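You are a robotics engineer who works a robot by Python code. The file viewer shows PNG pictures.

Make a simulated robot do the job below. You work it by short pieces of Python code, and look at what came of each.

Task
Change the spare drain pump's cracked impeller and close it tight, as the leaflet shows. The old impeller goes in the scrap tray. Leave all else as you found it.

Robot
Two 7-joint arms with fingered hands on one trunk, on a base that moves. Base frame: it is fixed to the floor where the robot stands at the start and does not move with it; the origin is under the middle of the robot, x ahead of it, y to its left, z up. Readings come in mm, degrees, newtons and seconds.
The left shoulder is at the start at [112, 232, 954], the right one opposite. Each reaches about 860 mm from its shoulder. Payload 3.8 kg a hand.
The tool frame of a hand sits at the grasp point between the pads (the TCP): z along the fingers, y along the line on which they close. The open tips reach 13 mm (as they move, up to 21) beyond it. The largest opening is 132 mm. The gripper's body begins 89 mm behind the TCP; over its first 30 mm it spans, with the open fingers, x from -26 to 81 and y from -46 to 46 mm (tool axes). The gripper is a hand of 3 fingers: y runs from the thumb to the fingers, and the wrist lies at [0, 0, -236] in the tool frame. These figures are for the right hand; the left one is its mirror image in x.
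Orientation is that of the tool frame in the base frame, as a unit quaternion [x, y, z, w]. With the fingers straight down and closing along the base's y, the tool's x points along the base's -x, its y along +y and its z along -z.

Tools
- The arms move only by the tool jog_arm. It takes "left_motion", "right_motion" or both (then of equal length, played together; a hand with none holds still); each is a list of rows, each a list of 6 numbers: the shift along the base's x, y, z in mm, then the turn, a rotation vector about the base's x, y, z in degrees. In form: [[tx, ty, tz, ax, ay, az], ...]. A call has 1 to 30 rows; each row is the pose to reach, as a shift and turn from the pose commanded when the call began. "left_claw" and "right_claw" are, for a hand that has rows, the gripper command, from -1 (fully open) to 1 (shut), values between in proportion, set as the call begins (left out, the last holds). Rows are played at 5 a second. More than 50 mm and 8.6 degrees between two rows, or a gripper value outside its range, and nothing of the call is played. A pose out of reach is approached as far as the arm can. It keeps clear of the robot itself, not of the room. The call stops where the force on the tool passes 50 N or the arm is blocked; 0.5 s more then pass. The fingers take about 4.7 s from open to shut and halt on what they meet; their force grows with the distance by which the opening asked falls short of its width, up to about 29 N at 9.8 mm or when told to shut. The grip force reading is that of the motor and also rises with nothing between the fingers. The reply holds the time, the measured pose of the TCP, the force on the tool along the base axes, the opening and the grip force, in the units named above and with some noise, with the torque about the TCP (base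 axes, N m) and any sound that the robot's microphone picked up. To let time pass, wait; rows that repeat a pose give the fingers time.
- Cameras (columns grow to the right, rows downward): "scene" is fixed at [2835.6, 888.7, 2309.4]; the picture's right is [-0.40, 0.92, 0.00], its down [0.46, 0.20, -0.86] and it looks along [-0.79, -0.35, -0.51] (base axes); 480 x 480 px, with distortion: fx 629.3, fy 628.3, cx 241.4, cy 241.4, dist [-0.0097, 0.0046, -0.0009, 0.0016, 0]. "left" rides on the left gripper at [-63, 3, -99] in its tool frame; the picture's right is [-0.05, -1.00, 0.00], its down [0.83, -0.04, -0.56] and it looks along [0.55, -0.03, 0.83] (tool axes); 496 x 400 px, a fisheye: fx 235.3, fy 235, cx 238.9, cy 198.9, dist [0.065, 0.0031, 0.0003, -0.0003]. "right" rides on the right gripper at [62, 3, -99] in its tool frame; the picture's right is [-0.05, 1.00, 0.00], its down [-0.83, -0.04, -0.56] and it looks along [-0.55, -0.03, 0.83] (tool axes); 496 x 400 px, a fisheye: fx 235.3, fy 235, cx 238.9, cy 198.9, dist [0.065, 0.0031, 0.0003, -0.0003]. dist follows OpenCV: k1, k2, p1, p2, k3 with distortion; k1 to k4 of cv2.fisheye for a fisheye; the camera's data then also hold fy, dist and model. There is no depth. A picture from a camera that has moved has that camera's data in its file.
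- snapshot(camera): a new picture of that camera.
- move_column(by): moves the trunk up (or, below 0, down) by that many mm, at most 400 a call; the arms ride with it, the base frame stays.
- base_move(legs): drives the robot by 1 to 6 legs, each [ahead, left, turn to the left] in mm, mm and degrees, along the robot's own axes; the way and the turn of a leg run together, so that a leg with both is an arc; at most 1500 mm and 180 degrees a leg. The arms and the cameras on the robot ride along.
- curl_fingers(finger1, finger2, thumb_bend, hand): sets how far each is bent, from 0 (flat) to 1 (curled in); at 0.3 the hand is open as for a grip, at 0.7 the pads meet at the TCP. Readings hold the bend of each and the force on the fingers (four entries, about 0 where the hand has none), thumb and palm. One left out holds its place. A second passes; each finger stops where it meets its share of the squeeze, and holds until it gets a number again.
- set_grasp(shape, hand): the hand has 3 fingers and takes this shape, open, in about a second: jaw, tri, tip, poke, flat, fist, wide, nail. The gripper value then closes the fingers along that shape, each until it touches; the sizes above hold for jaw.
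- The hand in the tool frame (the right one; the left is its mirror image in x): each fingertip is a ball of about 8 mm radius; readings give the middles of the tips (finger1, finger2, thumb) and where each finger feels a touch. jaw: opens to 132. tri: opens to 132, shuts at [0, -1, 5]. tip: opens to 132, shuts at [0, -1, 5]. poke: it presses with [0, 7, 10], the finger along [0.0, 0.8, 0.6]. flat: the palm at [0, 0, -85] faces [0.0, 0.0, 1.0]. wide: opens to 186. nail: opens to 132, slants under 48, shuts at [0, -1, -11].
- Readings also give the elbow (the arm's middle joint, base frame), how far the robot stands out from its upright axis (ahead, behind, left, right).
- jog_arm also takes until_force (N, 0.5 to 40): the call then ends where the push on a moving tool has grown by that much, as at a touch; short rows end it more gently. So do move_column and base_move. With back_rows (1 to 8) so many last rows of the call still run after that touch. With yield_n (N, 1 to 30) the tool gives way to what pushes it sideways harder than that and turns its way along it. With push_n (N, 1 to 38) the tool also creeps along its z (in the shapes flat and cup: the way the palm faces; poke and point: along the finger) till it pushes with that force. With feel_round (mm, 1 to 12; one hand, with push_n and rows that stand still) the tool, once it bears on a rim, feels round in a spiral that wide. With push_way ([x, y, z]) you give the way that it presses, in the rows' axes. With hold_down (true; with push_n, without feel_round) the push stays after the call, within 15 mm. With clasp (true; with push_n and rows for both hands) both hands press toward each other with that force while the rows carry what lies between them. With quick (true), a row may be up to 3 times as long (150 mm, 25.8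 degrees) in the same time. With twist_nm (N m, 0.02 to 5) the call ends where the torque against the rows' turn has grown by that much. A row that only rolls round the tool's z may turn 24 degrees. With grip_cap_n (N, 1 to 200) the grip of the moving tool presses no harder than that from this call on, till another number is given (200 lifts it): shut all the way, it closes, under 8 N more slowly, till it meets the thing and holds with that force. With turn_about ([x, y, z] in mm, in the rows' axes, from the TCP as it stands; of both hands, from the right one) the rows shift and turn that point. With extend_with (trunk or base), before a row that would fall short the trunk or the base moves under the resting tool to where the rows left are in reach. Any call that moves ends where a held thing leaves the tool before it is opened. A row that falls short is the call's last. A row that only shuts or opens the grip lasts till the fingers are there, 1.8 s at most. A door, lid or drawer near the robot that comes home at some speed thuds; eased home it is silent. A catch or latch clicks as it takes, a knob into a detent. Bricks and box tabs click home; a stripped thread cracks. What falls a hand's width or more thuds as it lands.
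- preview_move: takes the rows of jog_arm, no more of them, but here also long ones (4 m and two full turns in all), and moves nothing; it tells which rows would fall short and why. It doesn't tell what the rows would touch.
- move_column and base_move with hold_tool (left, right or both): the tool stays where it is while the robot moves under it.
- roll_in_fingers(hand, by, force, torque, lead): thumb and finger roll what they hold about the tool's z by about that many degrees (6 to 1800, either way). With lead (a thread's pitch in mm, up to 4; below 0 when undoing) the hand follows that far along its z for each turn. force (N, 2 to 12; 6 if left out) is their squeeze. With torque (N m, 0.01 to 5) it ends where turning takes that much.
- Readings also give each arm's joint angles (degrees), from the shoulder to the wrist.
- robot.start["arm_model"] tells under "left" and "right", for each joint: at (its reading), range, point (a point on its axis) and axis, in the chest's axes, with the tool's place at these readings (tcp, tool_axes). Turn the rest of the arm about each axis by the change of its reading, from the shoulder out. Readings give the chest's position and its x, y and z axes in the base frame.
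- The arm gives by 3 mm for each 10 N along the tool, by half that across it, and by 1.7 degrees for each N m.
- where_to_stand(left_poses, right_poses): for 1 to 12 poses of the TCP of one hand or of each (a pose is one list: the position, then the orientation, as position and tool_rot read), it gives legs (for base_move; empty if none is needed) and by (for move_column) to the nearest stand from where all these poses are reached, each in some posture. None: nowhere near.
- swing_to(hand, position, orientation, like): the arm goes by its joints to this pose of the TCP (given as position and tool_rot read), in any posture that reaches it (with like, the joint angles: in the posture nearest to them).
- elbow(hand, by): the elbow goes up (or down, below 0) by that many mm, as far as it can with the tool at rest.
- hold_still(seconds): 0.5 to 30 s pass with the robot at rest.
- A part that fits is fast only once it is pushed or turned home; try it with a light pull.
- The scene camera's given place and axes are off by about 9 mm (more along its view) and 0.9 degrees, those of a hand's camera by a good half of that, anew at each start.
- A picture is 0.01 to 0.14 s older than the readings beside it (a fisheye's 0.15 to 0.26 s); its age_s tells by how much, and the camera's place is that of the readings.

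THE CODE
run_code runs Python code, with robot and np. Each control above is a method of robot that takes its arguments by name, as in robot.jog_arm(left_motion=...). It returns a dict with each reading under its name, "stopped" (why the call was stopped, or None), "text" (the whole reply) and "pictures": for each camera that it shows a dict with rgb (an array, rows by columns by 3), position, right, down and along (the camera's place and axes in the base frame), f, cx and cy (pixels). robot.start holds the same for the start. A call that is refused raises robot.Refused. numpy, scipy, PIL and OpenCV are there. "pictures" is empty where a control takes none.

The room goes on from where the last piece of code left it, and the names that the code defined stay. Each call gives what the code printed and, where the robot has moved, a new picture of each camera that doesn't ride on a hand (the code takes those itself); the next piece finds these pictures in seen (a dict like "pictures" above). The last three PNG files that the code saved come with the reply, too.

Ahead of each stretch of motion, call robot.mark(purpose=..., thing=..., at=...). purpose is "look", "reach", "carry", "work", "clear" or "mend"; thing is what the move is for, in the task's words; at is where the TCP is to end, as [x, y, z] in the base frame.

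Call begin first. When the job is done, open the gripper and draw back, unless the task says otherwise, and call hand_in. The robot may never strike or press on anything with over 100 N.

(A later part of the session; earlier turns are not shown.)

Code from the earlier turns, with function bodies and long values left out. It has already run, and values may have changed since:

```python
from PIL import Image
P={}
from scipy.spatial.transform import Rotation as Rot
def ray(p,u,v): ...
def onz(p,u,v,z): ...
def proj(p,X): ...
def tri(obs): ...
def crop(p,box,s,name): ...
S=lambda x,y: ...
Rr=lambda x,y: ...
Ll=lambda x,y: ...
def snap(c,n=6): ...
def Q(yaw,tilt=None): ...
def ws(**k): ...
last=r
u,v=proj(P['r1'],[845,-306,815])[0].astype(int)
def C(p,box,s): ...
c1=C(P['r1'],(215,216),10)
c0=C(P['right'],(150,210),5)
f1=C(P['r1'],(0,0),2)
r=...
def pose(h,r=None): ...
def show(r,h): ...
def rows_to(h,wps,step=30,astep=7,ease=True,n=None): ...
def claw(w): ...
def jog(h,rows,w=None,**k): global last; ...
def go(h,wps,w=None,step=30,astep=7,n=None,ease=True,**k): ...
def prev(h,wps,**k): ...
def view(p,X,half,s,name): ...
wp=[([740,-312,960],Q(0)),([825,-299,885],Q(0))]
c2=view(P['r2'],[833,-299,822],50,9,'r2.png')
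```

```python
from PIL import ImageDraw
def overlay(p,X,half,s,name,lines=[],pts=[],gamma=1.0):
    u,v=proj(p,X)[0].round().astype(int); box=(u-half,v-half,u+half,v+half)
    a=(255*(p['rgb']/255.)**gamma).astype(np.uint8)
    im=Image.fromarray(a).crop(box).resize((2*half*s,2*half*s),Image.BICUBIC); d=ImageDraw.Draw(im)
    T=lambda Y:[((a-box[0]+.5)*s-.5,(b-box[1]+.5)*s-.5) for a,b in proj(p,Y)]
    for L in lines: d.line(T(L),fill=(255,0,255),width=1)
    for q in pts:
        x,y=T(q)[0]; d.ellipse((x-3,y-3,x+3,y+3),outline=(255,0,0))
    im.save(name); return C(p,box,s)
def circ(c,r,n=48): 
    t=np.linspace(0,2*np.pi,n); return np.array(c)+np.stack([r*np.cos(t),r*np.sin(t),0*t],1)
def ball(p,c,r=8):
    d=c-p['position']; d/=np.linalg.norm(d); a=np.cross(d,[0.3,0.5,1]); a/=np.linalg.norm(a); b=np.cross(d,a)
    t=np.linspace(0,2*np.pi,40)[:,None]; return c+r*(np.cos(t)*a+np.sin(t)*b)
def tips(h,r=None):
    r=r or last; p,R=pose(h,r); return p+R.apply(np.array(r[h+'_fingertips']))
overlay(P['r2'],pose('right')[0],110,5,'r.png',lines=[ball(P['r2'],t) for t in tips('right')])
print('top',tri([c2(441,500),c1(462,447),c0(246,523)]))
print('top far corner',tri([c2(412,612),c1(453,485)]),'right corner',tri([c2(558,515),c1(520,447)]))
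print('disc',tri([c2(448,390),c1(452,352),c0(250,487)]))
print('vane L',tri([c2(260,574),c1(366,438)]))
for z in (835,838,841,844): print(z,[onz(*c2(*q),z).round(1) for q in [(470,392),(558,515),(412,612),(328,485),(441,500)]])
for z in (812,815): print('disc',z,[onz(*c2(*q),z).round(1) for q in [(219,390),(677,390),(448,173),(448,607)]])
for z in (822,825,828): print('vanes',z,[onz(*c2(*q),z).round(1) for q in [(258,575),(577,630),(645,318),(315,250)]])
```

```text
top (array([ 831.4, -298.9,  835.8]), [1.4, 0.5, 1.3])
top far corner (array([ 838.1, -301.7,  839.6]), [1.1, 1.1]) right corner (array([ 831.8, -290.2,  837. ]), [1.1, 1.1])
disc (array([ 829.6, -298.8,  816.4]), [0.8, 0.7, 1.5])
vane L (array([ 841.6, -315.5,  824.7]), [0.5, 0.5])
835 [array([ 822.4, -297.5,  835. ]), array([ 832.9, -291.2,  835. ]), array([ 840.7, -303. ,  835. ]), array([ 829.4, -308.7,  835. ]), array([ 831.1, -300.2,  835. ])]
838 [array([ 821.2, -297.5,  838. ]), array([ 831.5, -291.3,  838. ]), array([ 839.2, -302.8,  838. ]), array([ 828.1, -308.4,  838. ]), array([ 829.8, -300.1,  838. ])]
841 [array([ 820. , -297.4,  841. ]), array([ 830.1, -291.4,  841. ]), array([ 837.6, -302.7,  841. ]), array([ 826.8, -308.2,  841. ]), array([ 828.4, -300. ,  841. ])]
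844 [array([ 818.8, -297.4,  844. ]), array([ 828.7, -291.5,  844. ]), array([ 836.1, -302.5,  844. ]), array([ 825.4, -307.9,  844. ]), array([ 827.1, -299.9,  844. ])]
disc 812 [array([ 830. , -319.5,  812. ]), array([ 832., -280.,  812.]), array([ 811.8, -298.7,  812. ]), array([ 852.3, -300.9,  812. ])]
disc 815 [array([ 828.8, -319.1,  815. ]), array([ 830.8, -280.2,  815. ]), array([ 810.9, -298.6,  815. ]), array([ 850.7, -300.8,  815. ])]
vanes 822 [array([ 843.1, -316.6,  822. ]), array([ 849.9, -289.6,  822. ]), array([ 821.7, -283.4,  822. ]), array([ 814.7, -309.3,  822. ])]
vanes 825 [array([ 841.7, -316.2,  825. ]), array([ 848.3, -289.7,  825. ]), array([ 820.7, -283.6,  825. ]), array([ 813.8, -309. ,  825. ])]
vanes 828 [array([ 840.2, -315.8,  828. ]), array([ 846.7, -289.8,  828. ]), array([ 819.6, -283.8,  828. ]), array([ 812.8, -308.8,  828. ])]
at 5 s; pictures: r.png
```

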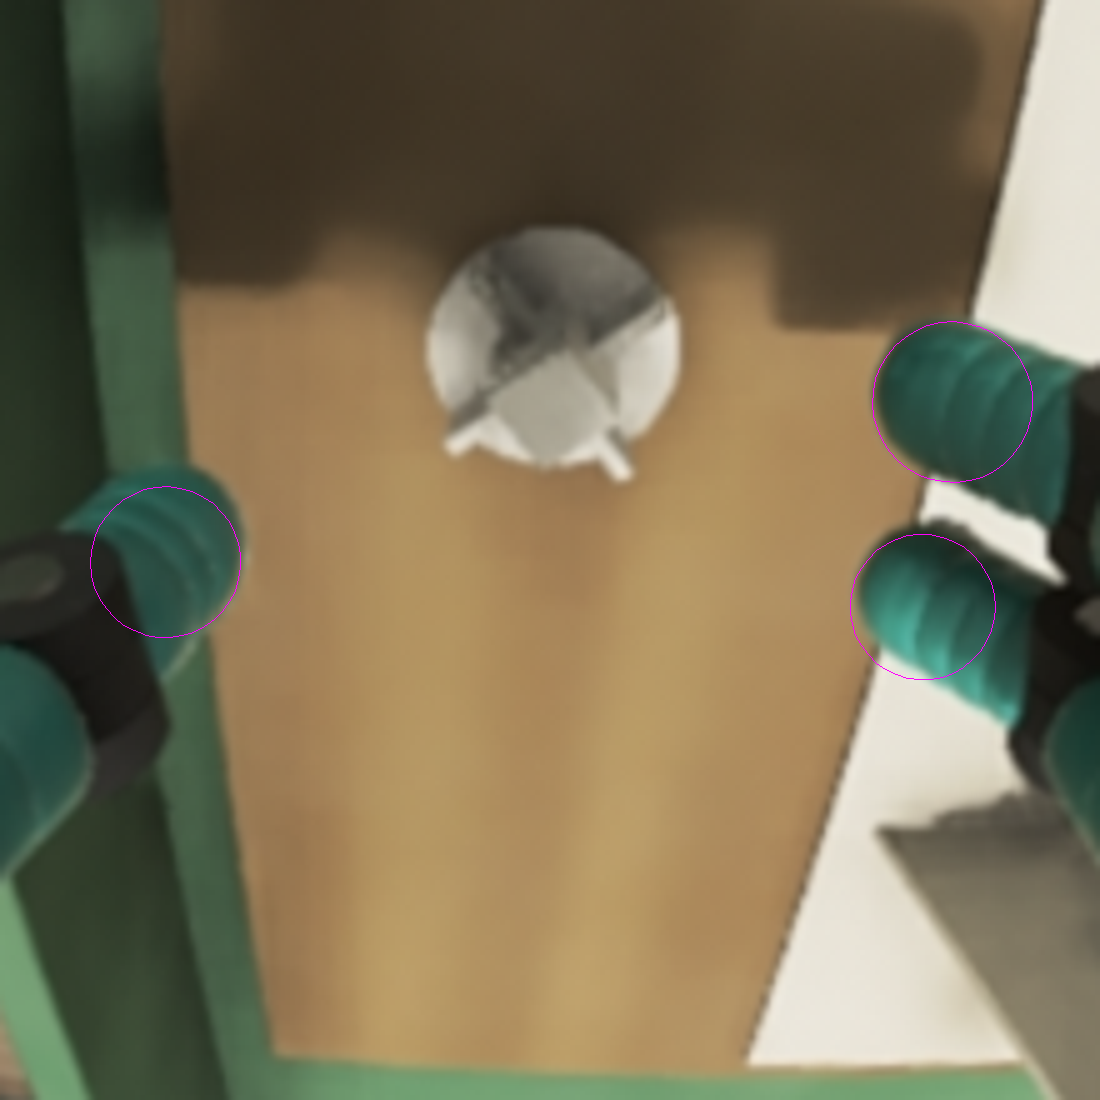

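```python
robot.mark(purpose='reach',thing='new impeller',at=[830.5,-299.8,837])
go('right',[([830.5,-298,882],Q(31))])
last=robot.set_grasp(shape='tip',hand='right'); show(last,'right')
go('right',[([830.5,-299.8,860],Q(31))],w=30,n=12)
P['r3']=snap('right'); crop(P['r3'],(0,0,496,400),2,'r.png'); c3=overlay(P['r3'],[830.5,-299.8,826],60,8,'r2.png',lines=[ball(P['r3'],t) for t in tips('right')])
```

```text
right t 6.5 pos [830.9, -298.9, 882.5] yaw 30.7 z [-0.002  0.001 -1.   ] F [-0.1, -0.5, -0.3] T [0.04, 0.0, -0.03] open 63.0 grip 0.1 ff [0.0, 0.0, 0.0, 0.1, 0.0, 0.1] tips [[12.6, 40.3, 5.0], [-11.8, 39.8, 4.7], [-0.7, -41.2, 3.4]] J [138.1, 52.9, -78.3, 62.4, 102.2, -103.2, -79.1] elb [595.9, -466.8, 1046.4] stopped: None
   > right joints allow a turn about the tool's z of: [260.0, -90.0]
right t 7.4 pos [830.9, -298.9, 882.7] yaw 30.5 z [-0.002  0.001 -1.   ] F [0.1, 0.0, 0.1] T [0.0, -0.01, 0.01] open 131.4 grip 0.1 ff [0.0, 0.0, 0.0, 0.1, 0.0, 0.1] tips [[12.5, 74.3, 5.1], [-11.9, 73.9, 6.5], [0.4, -74.6, 5.4]] J [138.1, 52.9, -78.3, 62.4, 102.2, -103.2, -79.0] elb [595.9, -466.8, 1046.4] stopped: None
right t 10.2 pos [828.8, -299.5, 860.1] yaw 31.6 z [-0.002  0.001 -1.   ] F [0.5, -0.4, 0.0] T [-0.01, 0.03, 0.01] open 29.5 grip 0.0 ff [0.0, 0.0, 0.1, 0.0, 0.0, 0.0] tips [[12.1, 22.2, 4.9], [-12.8, 21.5, 5.2], [0.2, -23.6, 4.4]] J [136.5, 53.9, -79.9, 65.3, 102.5, -100.1, -79.0] elb [595.6, -475.7, 1042.9] stopped: None
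   > right joints allow a turn about the tool's z of: [250.0, -90.0]
at 10 s; pictures: scene, r.png, r2.png
```

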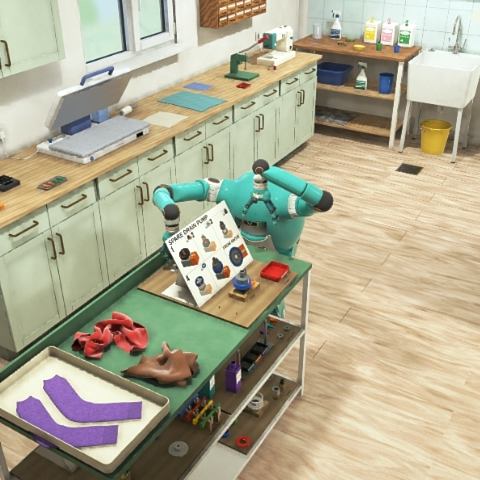

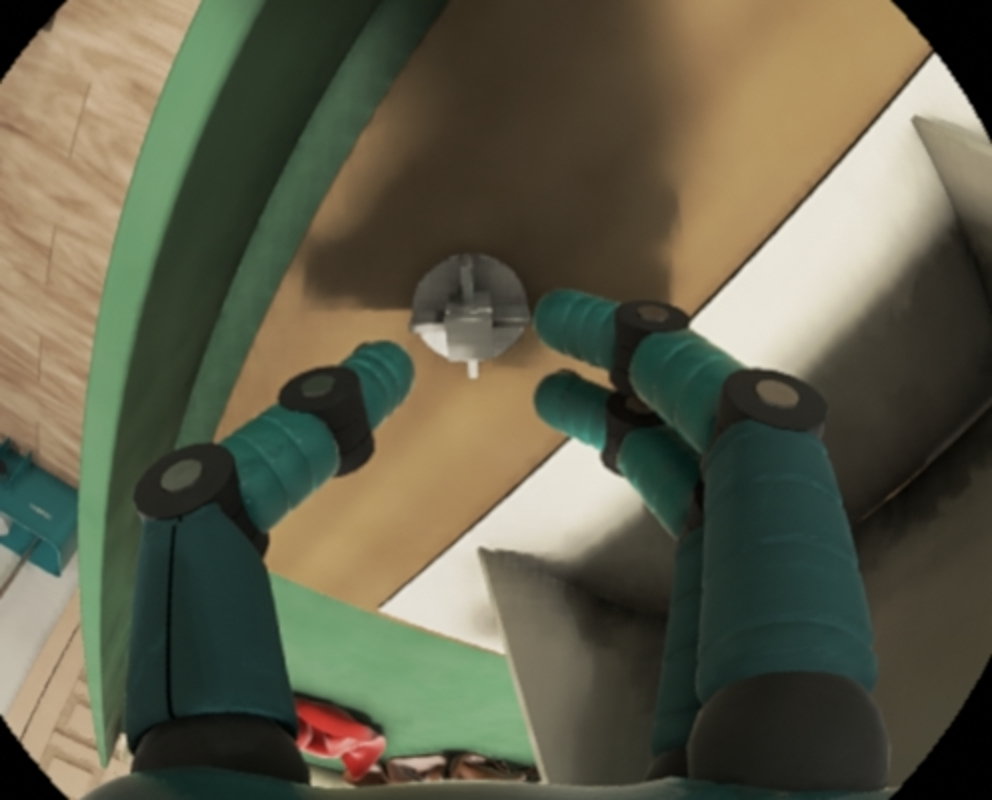

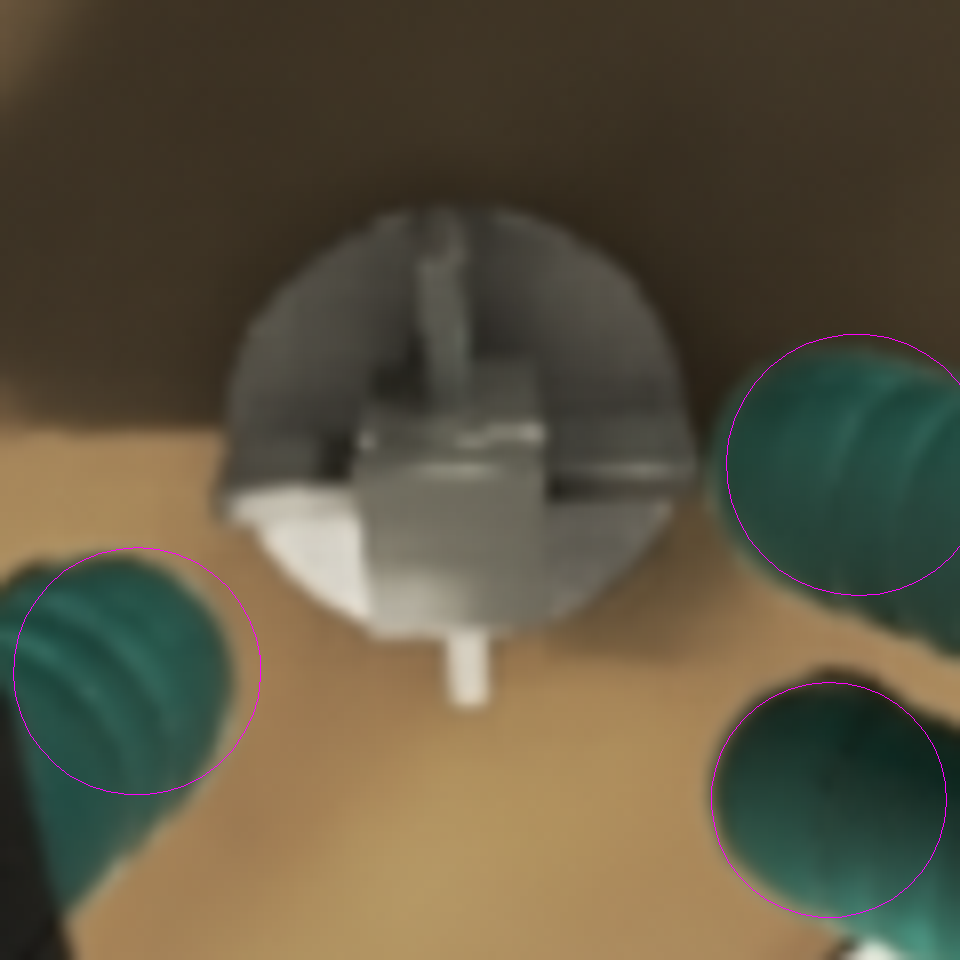

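```python
e=np.array([np.cos(np.radians(31)),np.sin(np.radians(31)),0]); e2=np.array([-e[1],e[0],0]); O=np.array([830.5,-299.8,0])
loc=lambda X:(round((X-O)@e,1),round((X-O)@e2,1))
for z in (812,815): print('disc',z,[loc(onz(*c3(*q),z)) for q in [(450,205),(226,420),(690,410),(300,583),(620,575)]])
for z in (823,825,827): print('vane',z,[loc(onz(*c3(*q),z)) for q in [(441,262),(469,709),(220,505),(697,482)]])
for z in (834,837,840): print('hub',z,[loc(onz(*c3(*q),z)) for q in [(355,465),(548,455),(553,630),(372,640)]])
def impmodel(c,yaw,z0=812,zd=815,zv=825,zh=837,hw=6.5,rv=19.5,rd=20):
    Rz=Rot.from_euler('z',yaw,degrees=True); c=np.array([c[0],c[1],0.]); L=[circ(c+[0,0,z0],rd),circ(c+[0,0,zd],rd)]
    for k in range(4):
        Rk=Rz*Rot.from_euler('z',90*k,degrees=True)
        L.append(c+Rk.apply([[hw,hw,zd],[hw,hw,zh],[hw,-hw,zh]]))
        L.append(c+Rk.apply([[hw,1.5,zv],[rv,1.5,zv],[rv,-1.5,zv],[hw,-1.5,zv]]))
    return L
overlay(P['r3'],[830.5,-299.8,826],40,12,'r.png',lines=impmodel(O,31),gamma=.6)
overlay(P['r3'],[830.5,-299.8,826],40,12,'r2.png',gamma=.6)
overlay(P['r1'],[830.5,-299.8,826],20,24,'s.png',lines=impmodel(O,31),gamma=1)
```

```text
disc 812 [(np.float64(-18.3), np.float64(-2.1)), (np.float64(-0.5), np.float64(-22.0)), (np.float64(0.4), np.float64(17.2)), (np.float64(15.4), np.float64(-17.2)), (np.float64(15.9), np.float64(11.1))]
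disc 815 [(np.float64(-19.1), np.float64(-2.0)), (np.float64(-1.7), np.float64(-21.5)), (np.float64(-0.9), np.float64(16.9)), (np.float64(13.8), np.float64(-16.8)), (np.float64(14.3), np.float64(10.9))]
vane 823 [(np.float64(-17.0), np.float64(-2.6)), (np.float64(22.5), np.float64(-2.5)), (np.float64(2.3), np.float64(-21.5)), (np.float64(2.0), np.float64(16.7))]
vane 825 [(np.float64(-17.7), np.float64(-2.6)), (np.float64(21.2), np.float64(-2.4)), (np.float64(1.4), np.float64(-21.1)), (np.float64(1.1), np.float64(16.5))]
vane 827 [(np.float64(-18.3), np.float64(-2.5)), (np.float64(20.0), np.float64(-2.3)), (np.float64(0.5), np.float64(-20.8)), (np.float64(0.2), np.float64(16.3))]
hub 834 [(np.float64(-5.4), np.float64(-9.3)), (np.float64(-5.6), np.float64(4.7)), (np.float64(9.0), np.float64(4.7)), (np.float64(9.2), np.float64(-9.2))]
hub 837 [(np.float64(-6.8), np.float64(-9.0)), (np.float64(-6.9), np.float64(4.7)), (np.float64(7.3), np.float64(4.6)), (np.float64(7.5), np.float64(-8.9))]
hub 840 [(np.float64(-8.1), np.float64(-8.7)), (np.float64(-8.2), np.float64(4.6)), (np.float64(5.6), np.float64(4.6)), (np.float64(5.9), np.float64(-8.6))]
at 10 s; pictures: r.png, r2.png, s.png
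```

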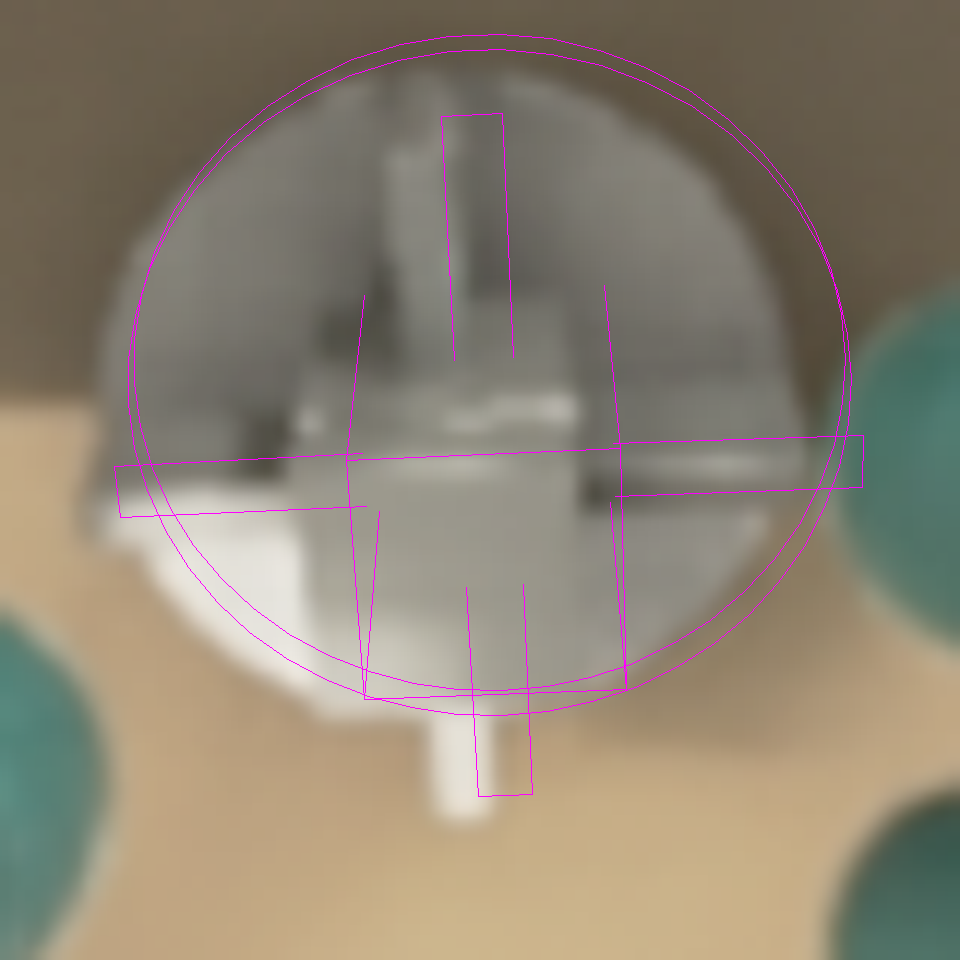

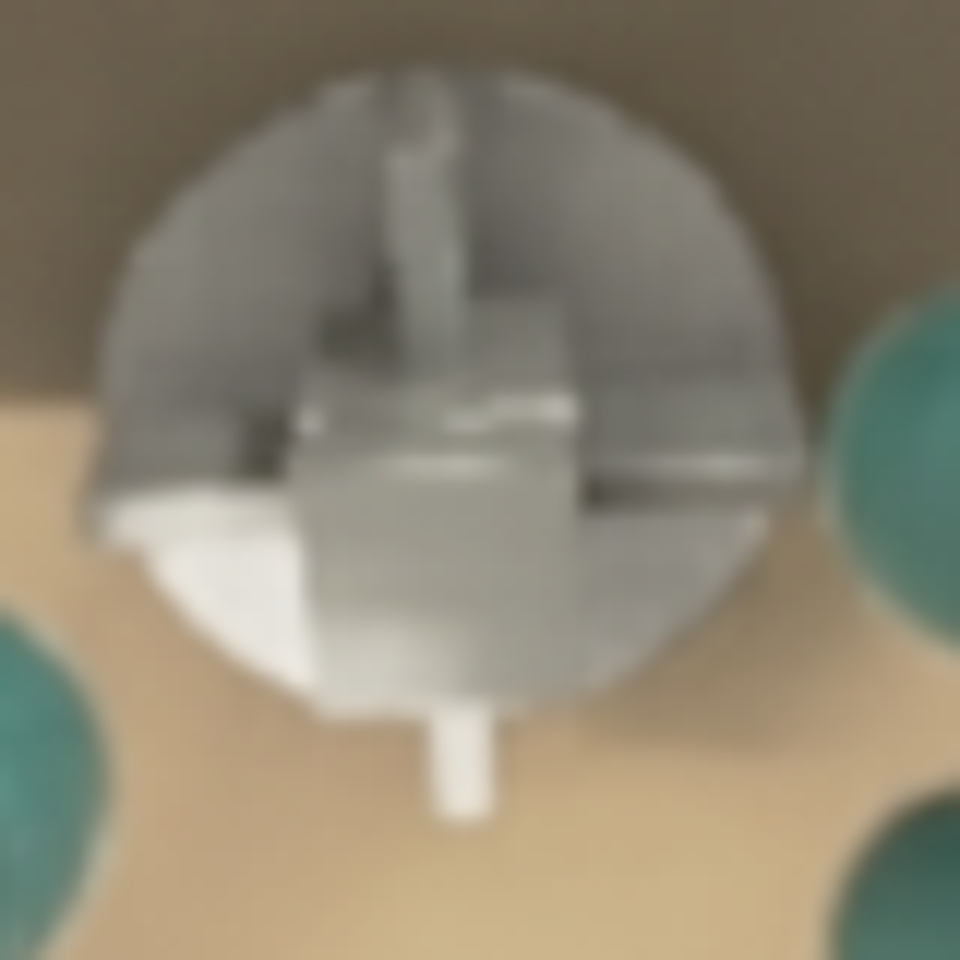

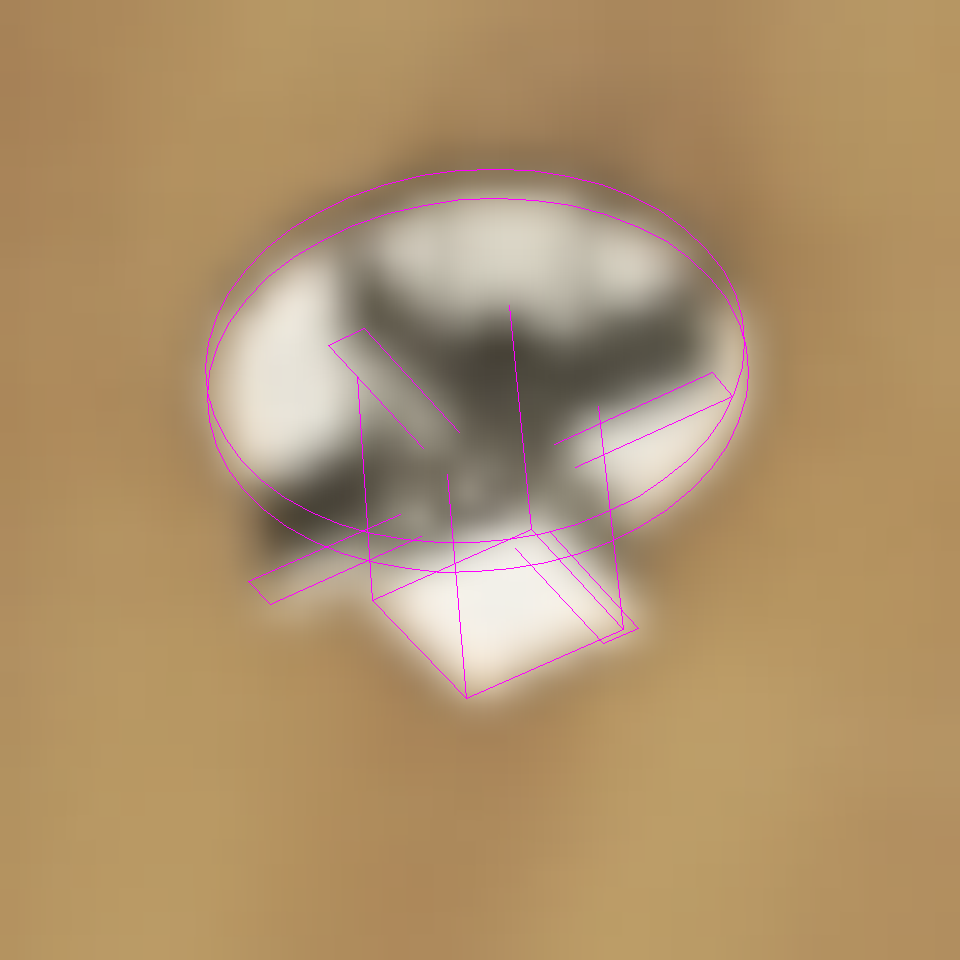

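```python
def rel(h,d,n=1,rot=(0,0,0),hold=0,w=None,**k):
    rows=[[*(np.array(d,float)*i/n),*(np.array(rot,float)*i/n)] for i in range(1,n+1)]; rows+= [rows[-1]]*hold
    return jog(h,rows,w,**k)
rel('right',2.0*e-1.3*e2+[0,0,-16],n=4,w=21)
P['r4']=snap('right'); c4=overlay(P['r4'],[830.5,-299.8,830],48,10,'r2.png',lines=[ball(P['r4'],t) for t in tips('right')],gamma=.6)
```

```text
right t 11.4 pos [833.9, -300.2, 845.4] yaw 31.6 z [-0.002  0.001 -1.   ] F [-0.1, 0.4, -0.3] T [0.01, -0.02, -0.03] open 19.9 grip 0.1 ff [0.0, 0.1, 0.0, 0.0, 0.0, 0.2] tips [[11.9, 17.6, 6.0], [-11.5, 17.5, 5.7], [1.0, -20.4, 3.8]] J [134.9, 53.9, -79.8, 65.9, 101.8, -98.7, -78.8] elb [597.2, -477.4, 1029.6] stopped: None
   > right joints allow a turn about the tool's z of: [250.0, -90.0]
at 11 s; pictures: scene, r2.png
```

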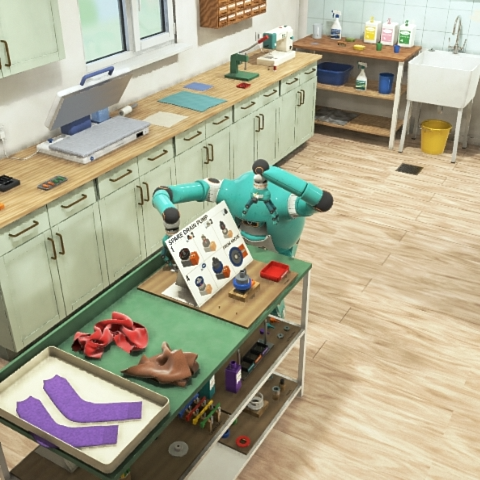

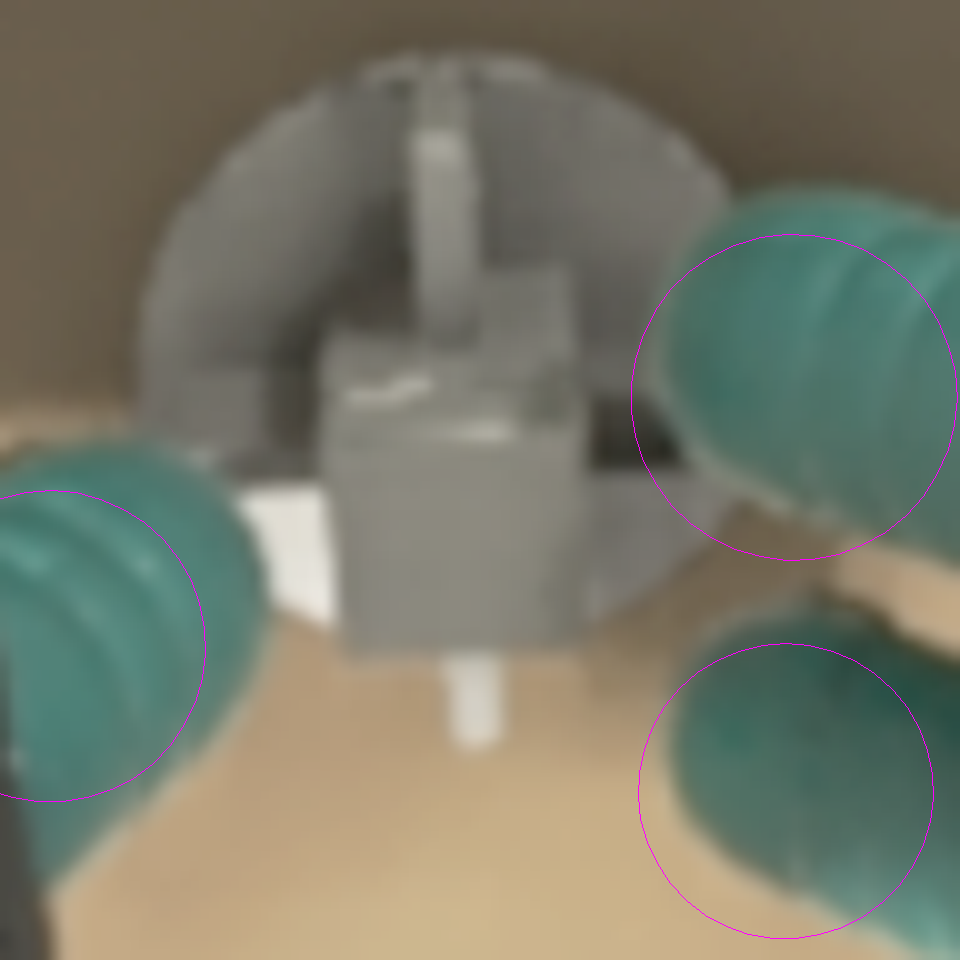

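```python
print(P['r4']['position'],P['r3']['position'])
rel('right',[0,0,-9],n=9,until_force=1.5)
P['r5']=snap('right'); print(P['r5']['position']); crop(P['r5'],(175,125,295,245),8,'r2.png')
```

```text
[ 778.3 -328.7  943.3] [ 776.9 -328.8  959.7]
right t 13.7 pos [833.2, -299.8, 838.8] yaw 31.6 z [ 0.  0. -1.] F [-0.1, -0.5, 1.2] T [0.0, 0.01, -0.01] open 21.2 grip 0.0 ff [0.0, 0.0, 0.1, 0.0, 1.1, 0.0] tips [[12.0, 18.0, 5.0], [-12.3, 18.0, 5.4], [1.0, -20.4, 3.8]] J [134.2, 54.1, -79.7, 66.5, 101.4, -98.2, -78.6] elb [598.2, -479.5, 1028.9] stopped: stopped in row 9 (right hand): the force on the tool changed by as much as was asked; the commanded pose now lies on the row's line, as far along as the tool got
   > right_touch: [-, -, [0.3, -18.7, 11.9]]
   > right joints allow a turn about the tool's z of: [250.0, -90.0]
   > stopped in row 9 (right hand): the force on the tool changed by as much as was asked; the commanded pose now lies on the row's line, as far along as the tool got
[ 778.5 -330.7  937.2]
at 14 s; pictures: scene, r2.png
```

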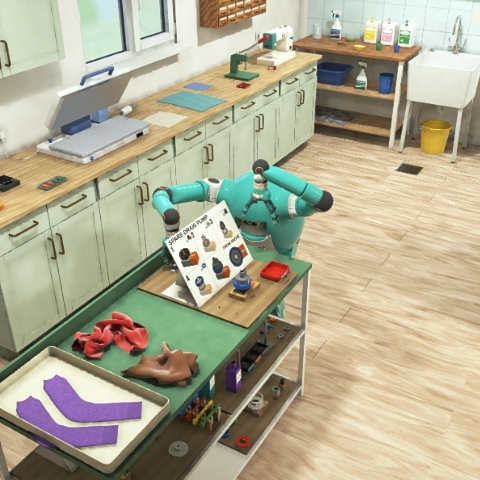

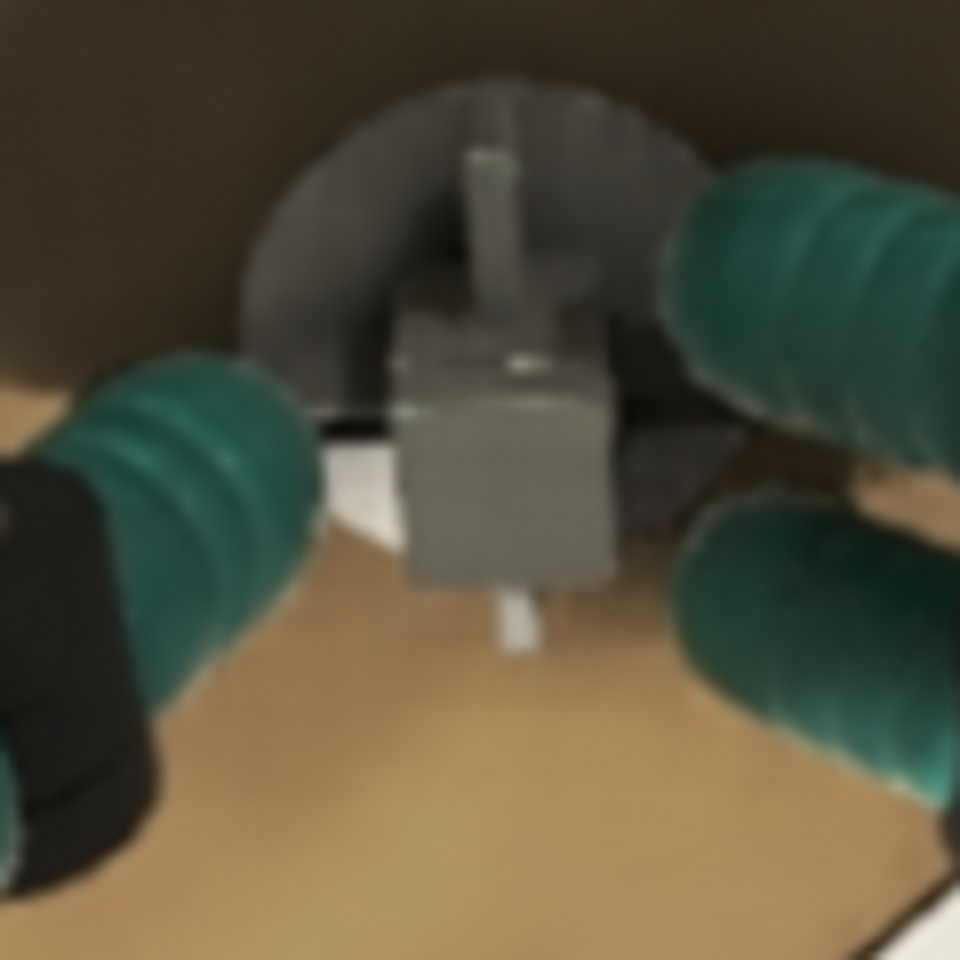

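```python
rel('right',0.6*e2+[0,0,0.6],n=1,hold=4,w=0,grip_cap_n=7)
P['r6']=snap('right'); print(P['r6']['position']); crop(P['r6'],(175,125,295,245),8,'r2.png')
```

```text
right t 15.4 pos [832.3, -299.3, 839.9] yaw 31.6 z [ 0.  0. -1.] F [0.4, -0.8, 1.2] T [-0.05, -0.04, 0.04] open 10.5 grip 5.2 ff [0.6, 3.9, 0.0, 0.0, 5.1, 0.0] tips [[11.8, 10.4, 3.9], [-12.0, 13.8, 5.6], [-0.5, -14.4, 4.4]] J [134.3, 54.0, -79.7, 66.6, 101.5, -98.2, -78.4] elb [596.0, -477.0, 1027.4] stopped: None
   > left_mean force: [-0.07, -0.13, -0.3]
   > right_mean force: [0.45, -0.46, 1.52]
   > right_touch: [[4.1, 8.7, 4.2], [-9.3, 8.0, 5.4], [-2.4, -15.7, 13.7]]
   > right joints allow a turn about the tool's z of: [250.0, -90.0]
[ 778.3 -328.1  938.3]
at 15 s; pictures: scene, r2.png
```

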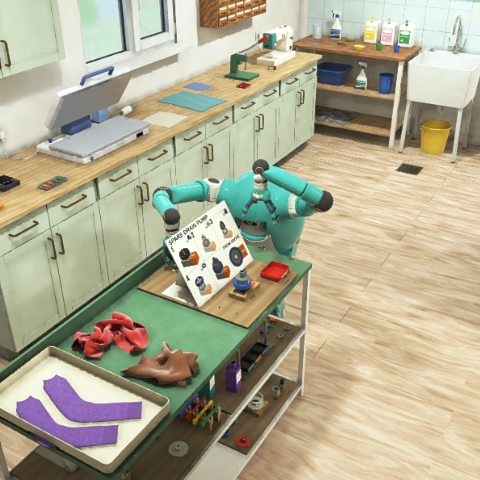

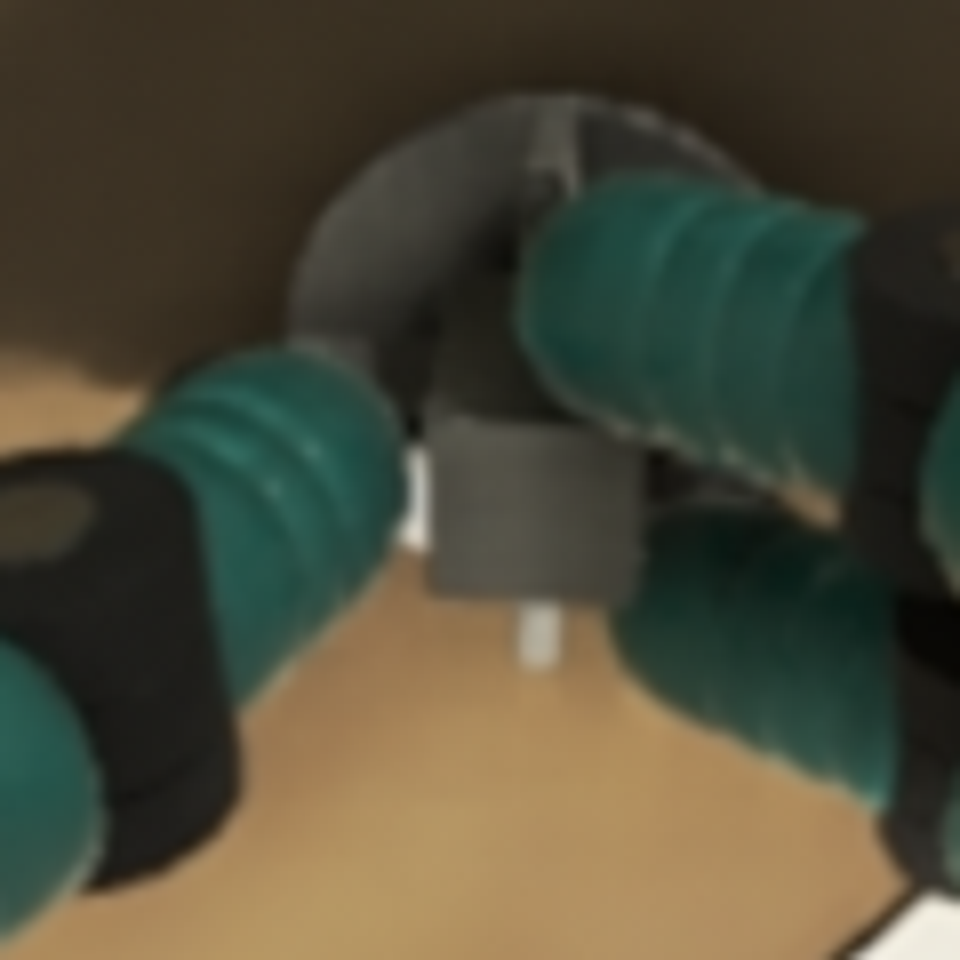

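```python
robot.mark(purpose='carry',thing='new impeller',at=[895,25,900])
rel('right',[0,0,14],n=4,hold=2)
P['r7']=snap('right'); print(P['r7']['position']); crop(P['r7'],(175,125,295,245),8,'r2.png')
```

```text
right t 17.1 pos [832.4, -298.2, 851.9] yaw 31.6 z [-0.002  0.001 -1.   ] F [-0.8, -0.2, -0.1] T [-0.03, 0.0, 0.0] open 7.1 grip 6.4 ff [2.0, 3.4, 0.1, 0.0, 6.0, 0.0] tips [[12.7, 9.7, 5.3], [-11.4, 13.3, 5.0], [-0.9, -11.7, 3.9]] J [135.4, 53.6, -79.1, 65.0, 101.6, -99.8, -79.1] elb [597.4, -472.6, 1034.6] stopped: None
   > left_mean force: [0.15, 0.36, 0.18]
   > right_mean force: [0.18, -0.2, -0.27]
   > right_touch: [[11.5, 7.2, 10.9], [-8.9, 6.8, 5.5], [-0.9, -7.4, 6.3]]
   > right joints allow a turn about the tool's z of: [250.0, -90.0]
[ 777.8 -327.5  951. ]
at 17 s; pictures: scene, r2.png
```

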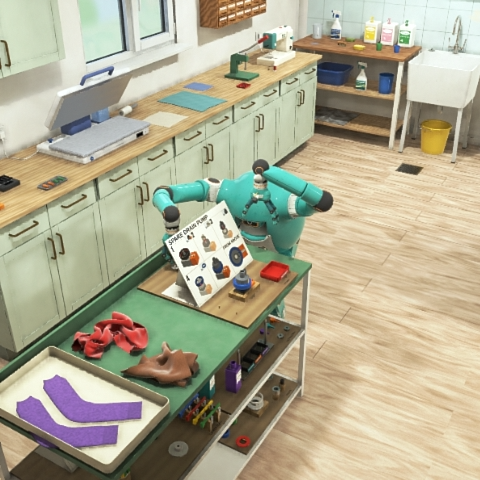

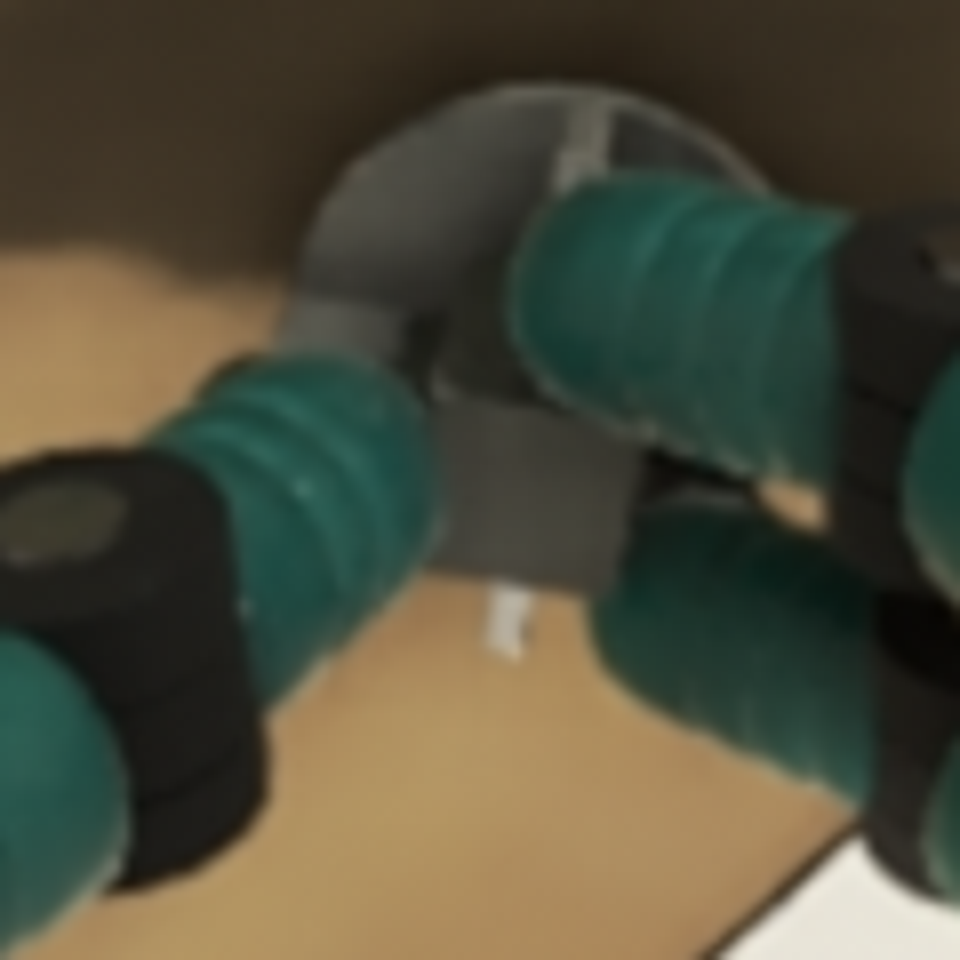

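```python
last=robot.hold_still(seconds=2); show(last,'right')
P['r8']=snap('right'); crop(P['r8'],(175,125,295,245),8,'r2.png')
```

```text
right t 19.1 pos [832.3, -298.3, 851.9] yaw 31.6 z [-0.002  0.001 -1.   ] F [-0.2, -0.3, -0.4] T [0.0, 0.04, 0.02] open 7.3 grip 6.8 ff [2.2, 4.1, 0.0, 0.0, 7.0, 0.1] tips [[12.1, 8.3, 4.7], [-12.2, 13.1, 6.0], [-0.9, -11.7, 3.9]] J [135.4, 53.6, -79.2, 65.0, 101.6, -99.8, -79.1] elb [597.4, -472.6, 1034.6] stopped: None
   > left_mean force: [-0.16, -0.09, 0.06]
   > right_mean force: [-0.14, 0.06, -0.14]
   > right_touch: [[11.2, 6.9, 9.1], [-9.1, 7.2, 7.1], [-1.2, -6.2, 4.5]]
at 19 s; pictures: scene, r2.png
```

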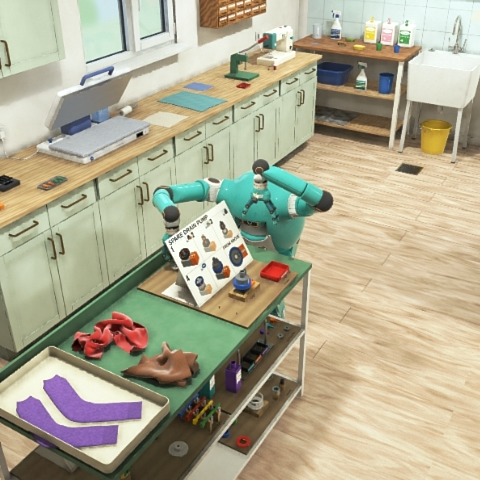

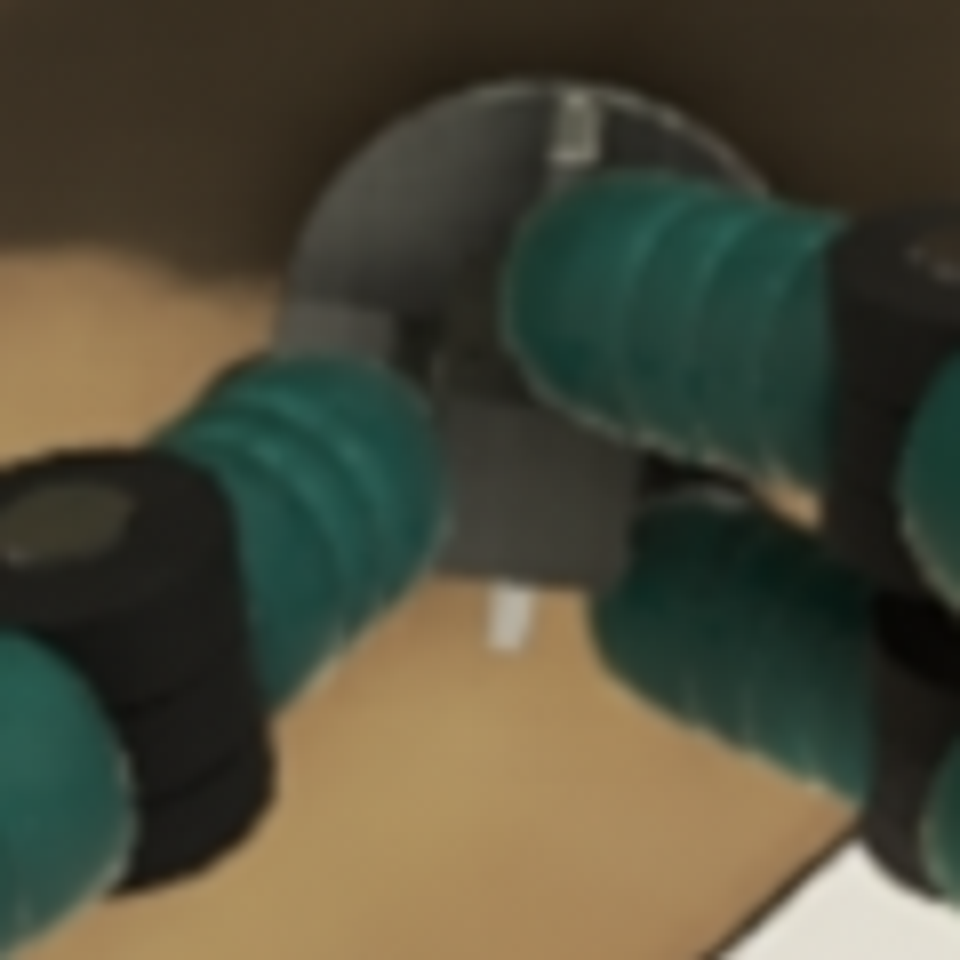

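```python
def Qt(yaw,tilt,h='left'):
    # tilt so that the camera looks higher
    s=1 if h=='left' else -1
    return Q(yaw)*Rot.from_euler('y',s*tilt,degrees=True)
print(Qt(-150,15).as_matrix().round(2))
N=24
rr=rows_to('right',[([828,-299,900],None),([780,-318,940],Q(40)),([604,-481,965],Q(75))],n=N)
lr=rows_to('left',[([620,-20,1015],Qt(-150,15))],n=N)
print(robot.preview_move(left_motion=lr,right_motion=rr)['text'])
```

```text
[[ 0.84  0.5   0.22]
 [ 0.48 -0.87  0.13]
 [ 0.26 -0.   -0.97]]
every row is in reach
left fingertips at the last pose, as now bent (base frame): [[650.0, -89.0, 1007.0], [670.0, -77.0, 1013.0], [585.0, 46.0, 1011.0]]
right fingertips at the last pose, as now bent (base frame): [[592.0, -490.0, 962.0], [595.0, -466.0, 960.0], [616.0, -484.0, 962.0]]
at 19 s; pictures: scene
```

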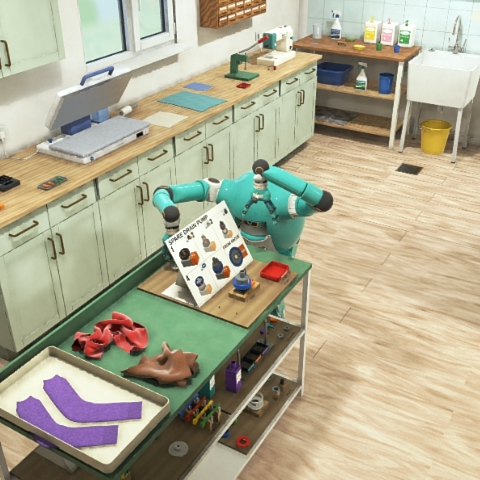

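```python
lr=rows_to('left',[([620,5,1015],Qt(-150,15))],n=N)
robot.mark(purpose='carry',thing='new impeller',at=[604,-481,965])
last=robot.jog_arm(left_motion=lr,right_motion=rr); show(last,'left'); show(last,'right')
P['r9']=snap('right',2); crop(P['r9'],(175,125,295,245),4,'r2.png')
P['l2']=snap('left'); crop(P['l2'],(0,0,496,400),2,'l.png')
if last['stopped'] is None and last['right_finger forces'][4]>3:
    robot.mark(purpose='carry',thing='new impeller',at=[570,120,965])
    last=robot.base_move(legs=[[-118,150,0],[0,560*np.radians(97.2),-97.2]]); show(last,'right'); print(last['robot x, y, heading'])
    P['l3']=snap('left'); crop(P['l3'],(0,0,496,400),2,'l3.png')
```

```text
left t 24.3 pos [623.0, 6.7, 1014.8] yaw -150.2 z [ 0.222  0.129 -0.966] F [0.8, -0.5, -0.6] T [-0.02, 0.03, -0.02] open 131.9 grip 0.0 ff [0.0, 0.0, 0.1, 0.0, 0.1, 0.0] tips [[-11.6, 74.2, 4.8], [12.6, 74.0, 4.5], [-0.9, -74.7, 3.6]] J [155.3, 67.1, -67.0, 108.3, -64.1, 115.6, -160.3] elb [526.8, 245.7, 1122.4] stopped: None
   > right_touch: [[11.1, 5.2, 9.1], [-9.0, 5.7, 4.9], [-1.1, -8.5, 4.5]]
   > left joints allow a turn about the tool's z of: [10.0, -330.0]
   > right joints allow a turn about the tool's z of: [290.0, -50.0]
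right t 24.3 pos [605.8, -481.0, 965.2] yaw 74.6 z [ 0.     0.003 -1.   ] F [0.4, 0.9, -0.7] T [0.0, -0.01, -0.01] open 7.6 grip 7.3 ff [2.2, 4.4, 0.0, 0.0, 7.3, 0.1] tips [[12.1, 7.9, 4.3], [-11.7, 11.9, 5.0], [-0.1, -13.3, 4.7]] J [151.9, 101.1, -77.9, 109.4, 119.7, -115.1, -117.1] elb [409.0, -660.4, 1060.0] stopped: None
   > right_touch: [[11.1, 5.2, 9.1], [-9.0, 5.7, 4.9], [-1.1, -8.5, 4.5]]
   > left joints allow a turn about the tool's z of: [10.0, -330.0]
   > right joints allow a turn about the tool's z of: [290.0, -50.0]
right t 34.3 pos [296.9, 187.8, 966.1] yaw -23.3 z [ 0.002 -0.002 -1.   ] F [0.2, 0.1, 0.0] T [0.0, 0.01, -0.02] open 7.9 grip 6.7 ff [2.7, 4.0, 0.0, 0.0, 7.7, 0.0] tips [[12.1, 7.9, 4.3], [-11.7, 11.9, 5.0], [-0.1, -13.3, 4.7]] J [151.8, 101.1, -77.8, 109.3, 119.7, -115.2, -117.1] elb [149.0, 406.7, 1061.3] stopped: None
   > right_touch: [[11.2, 5.4, 10.2], [-9.4, 6.5, 6.0], [-0.7, -7.4, 6.5]]
   > cut short: leg 2
[685.7, 557.0, -97.8]
at 34 s; pictures: scene, r2.png, l.png, l3.png
```

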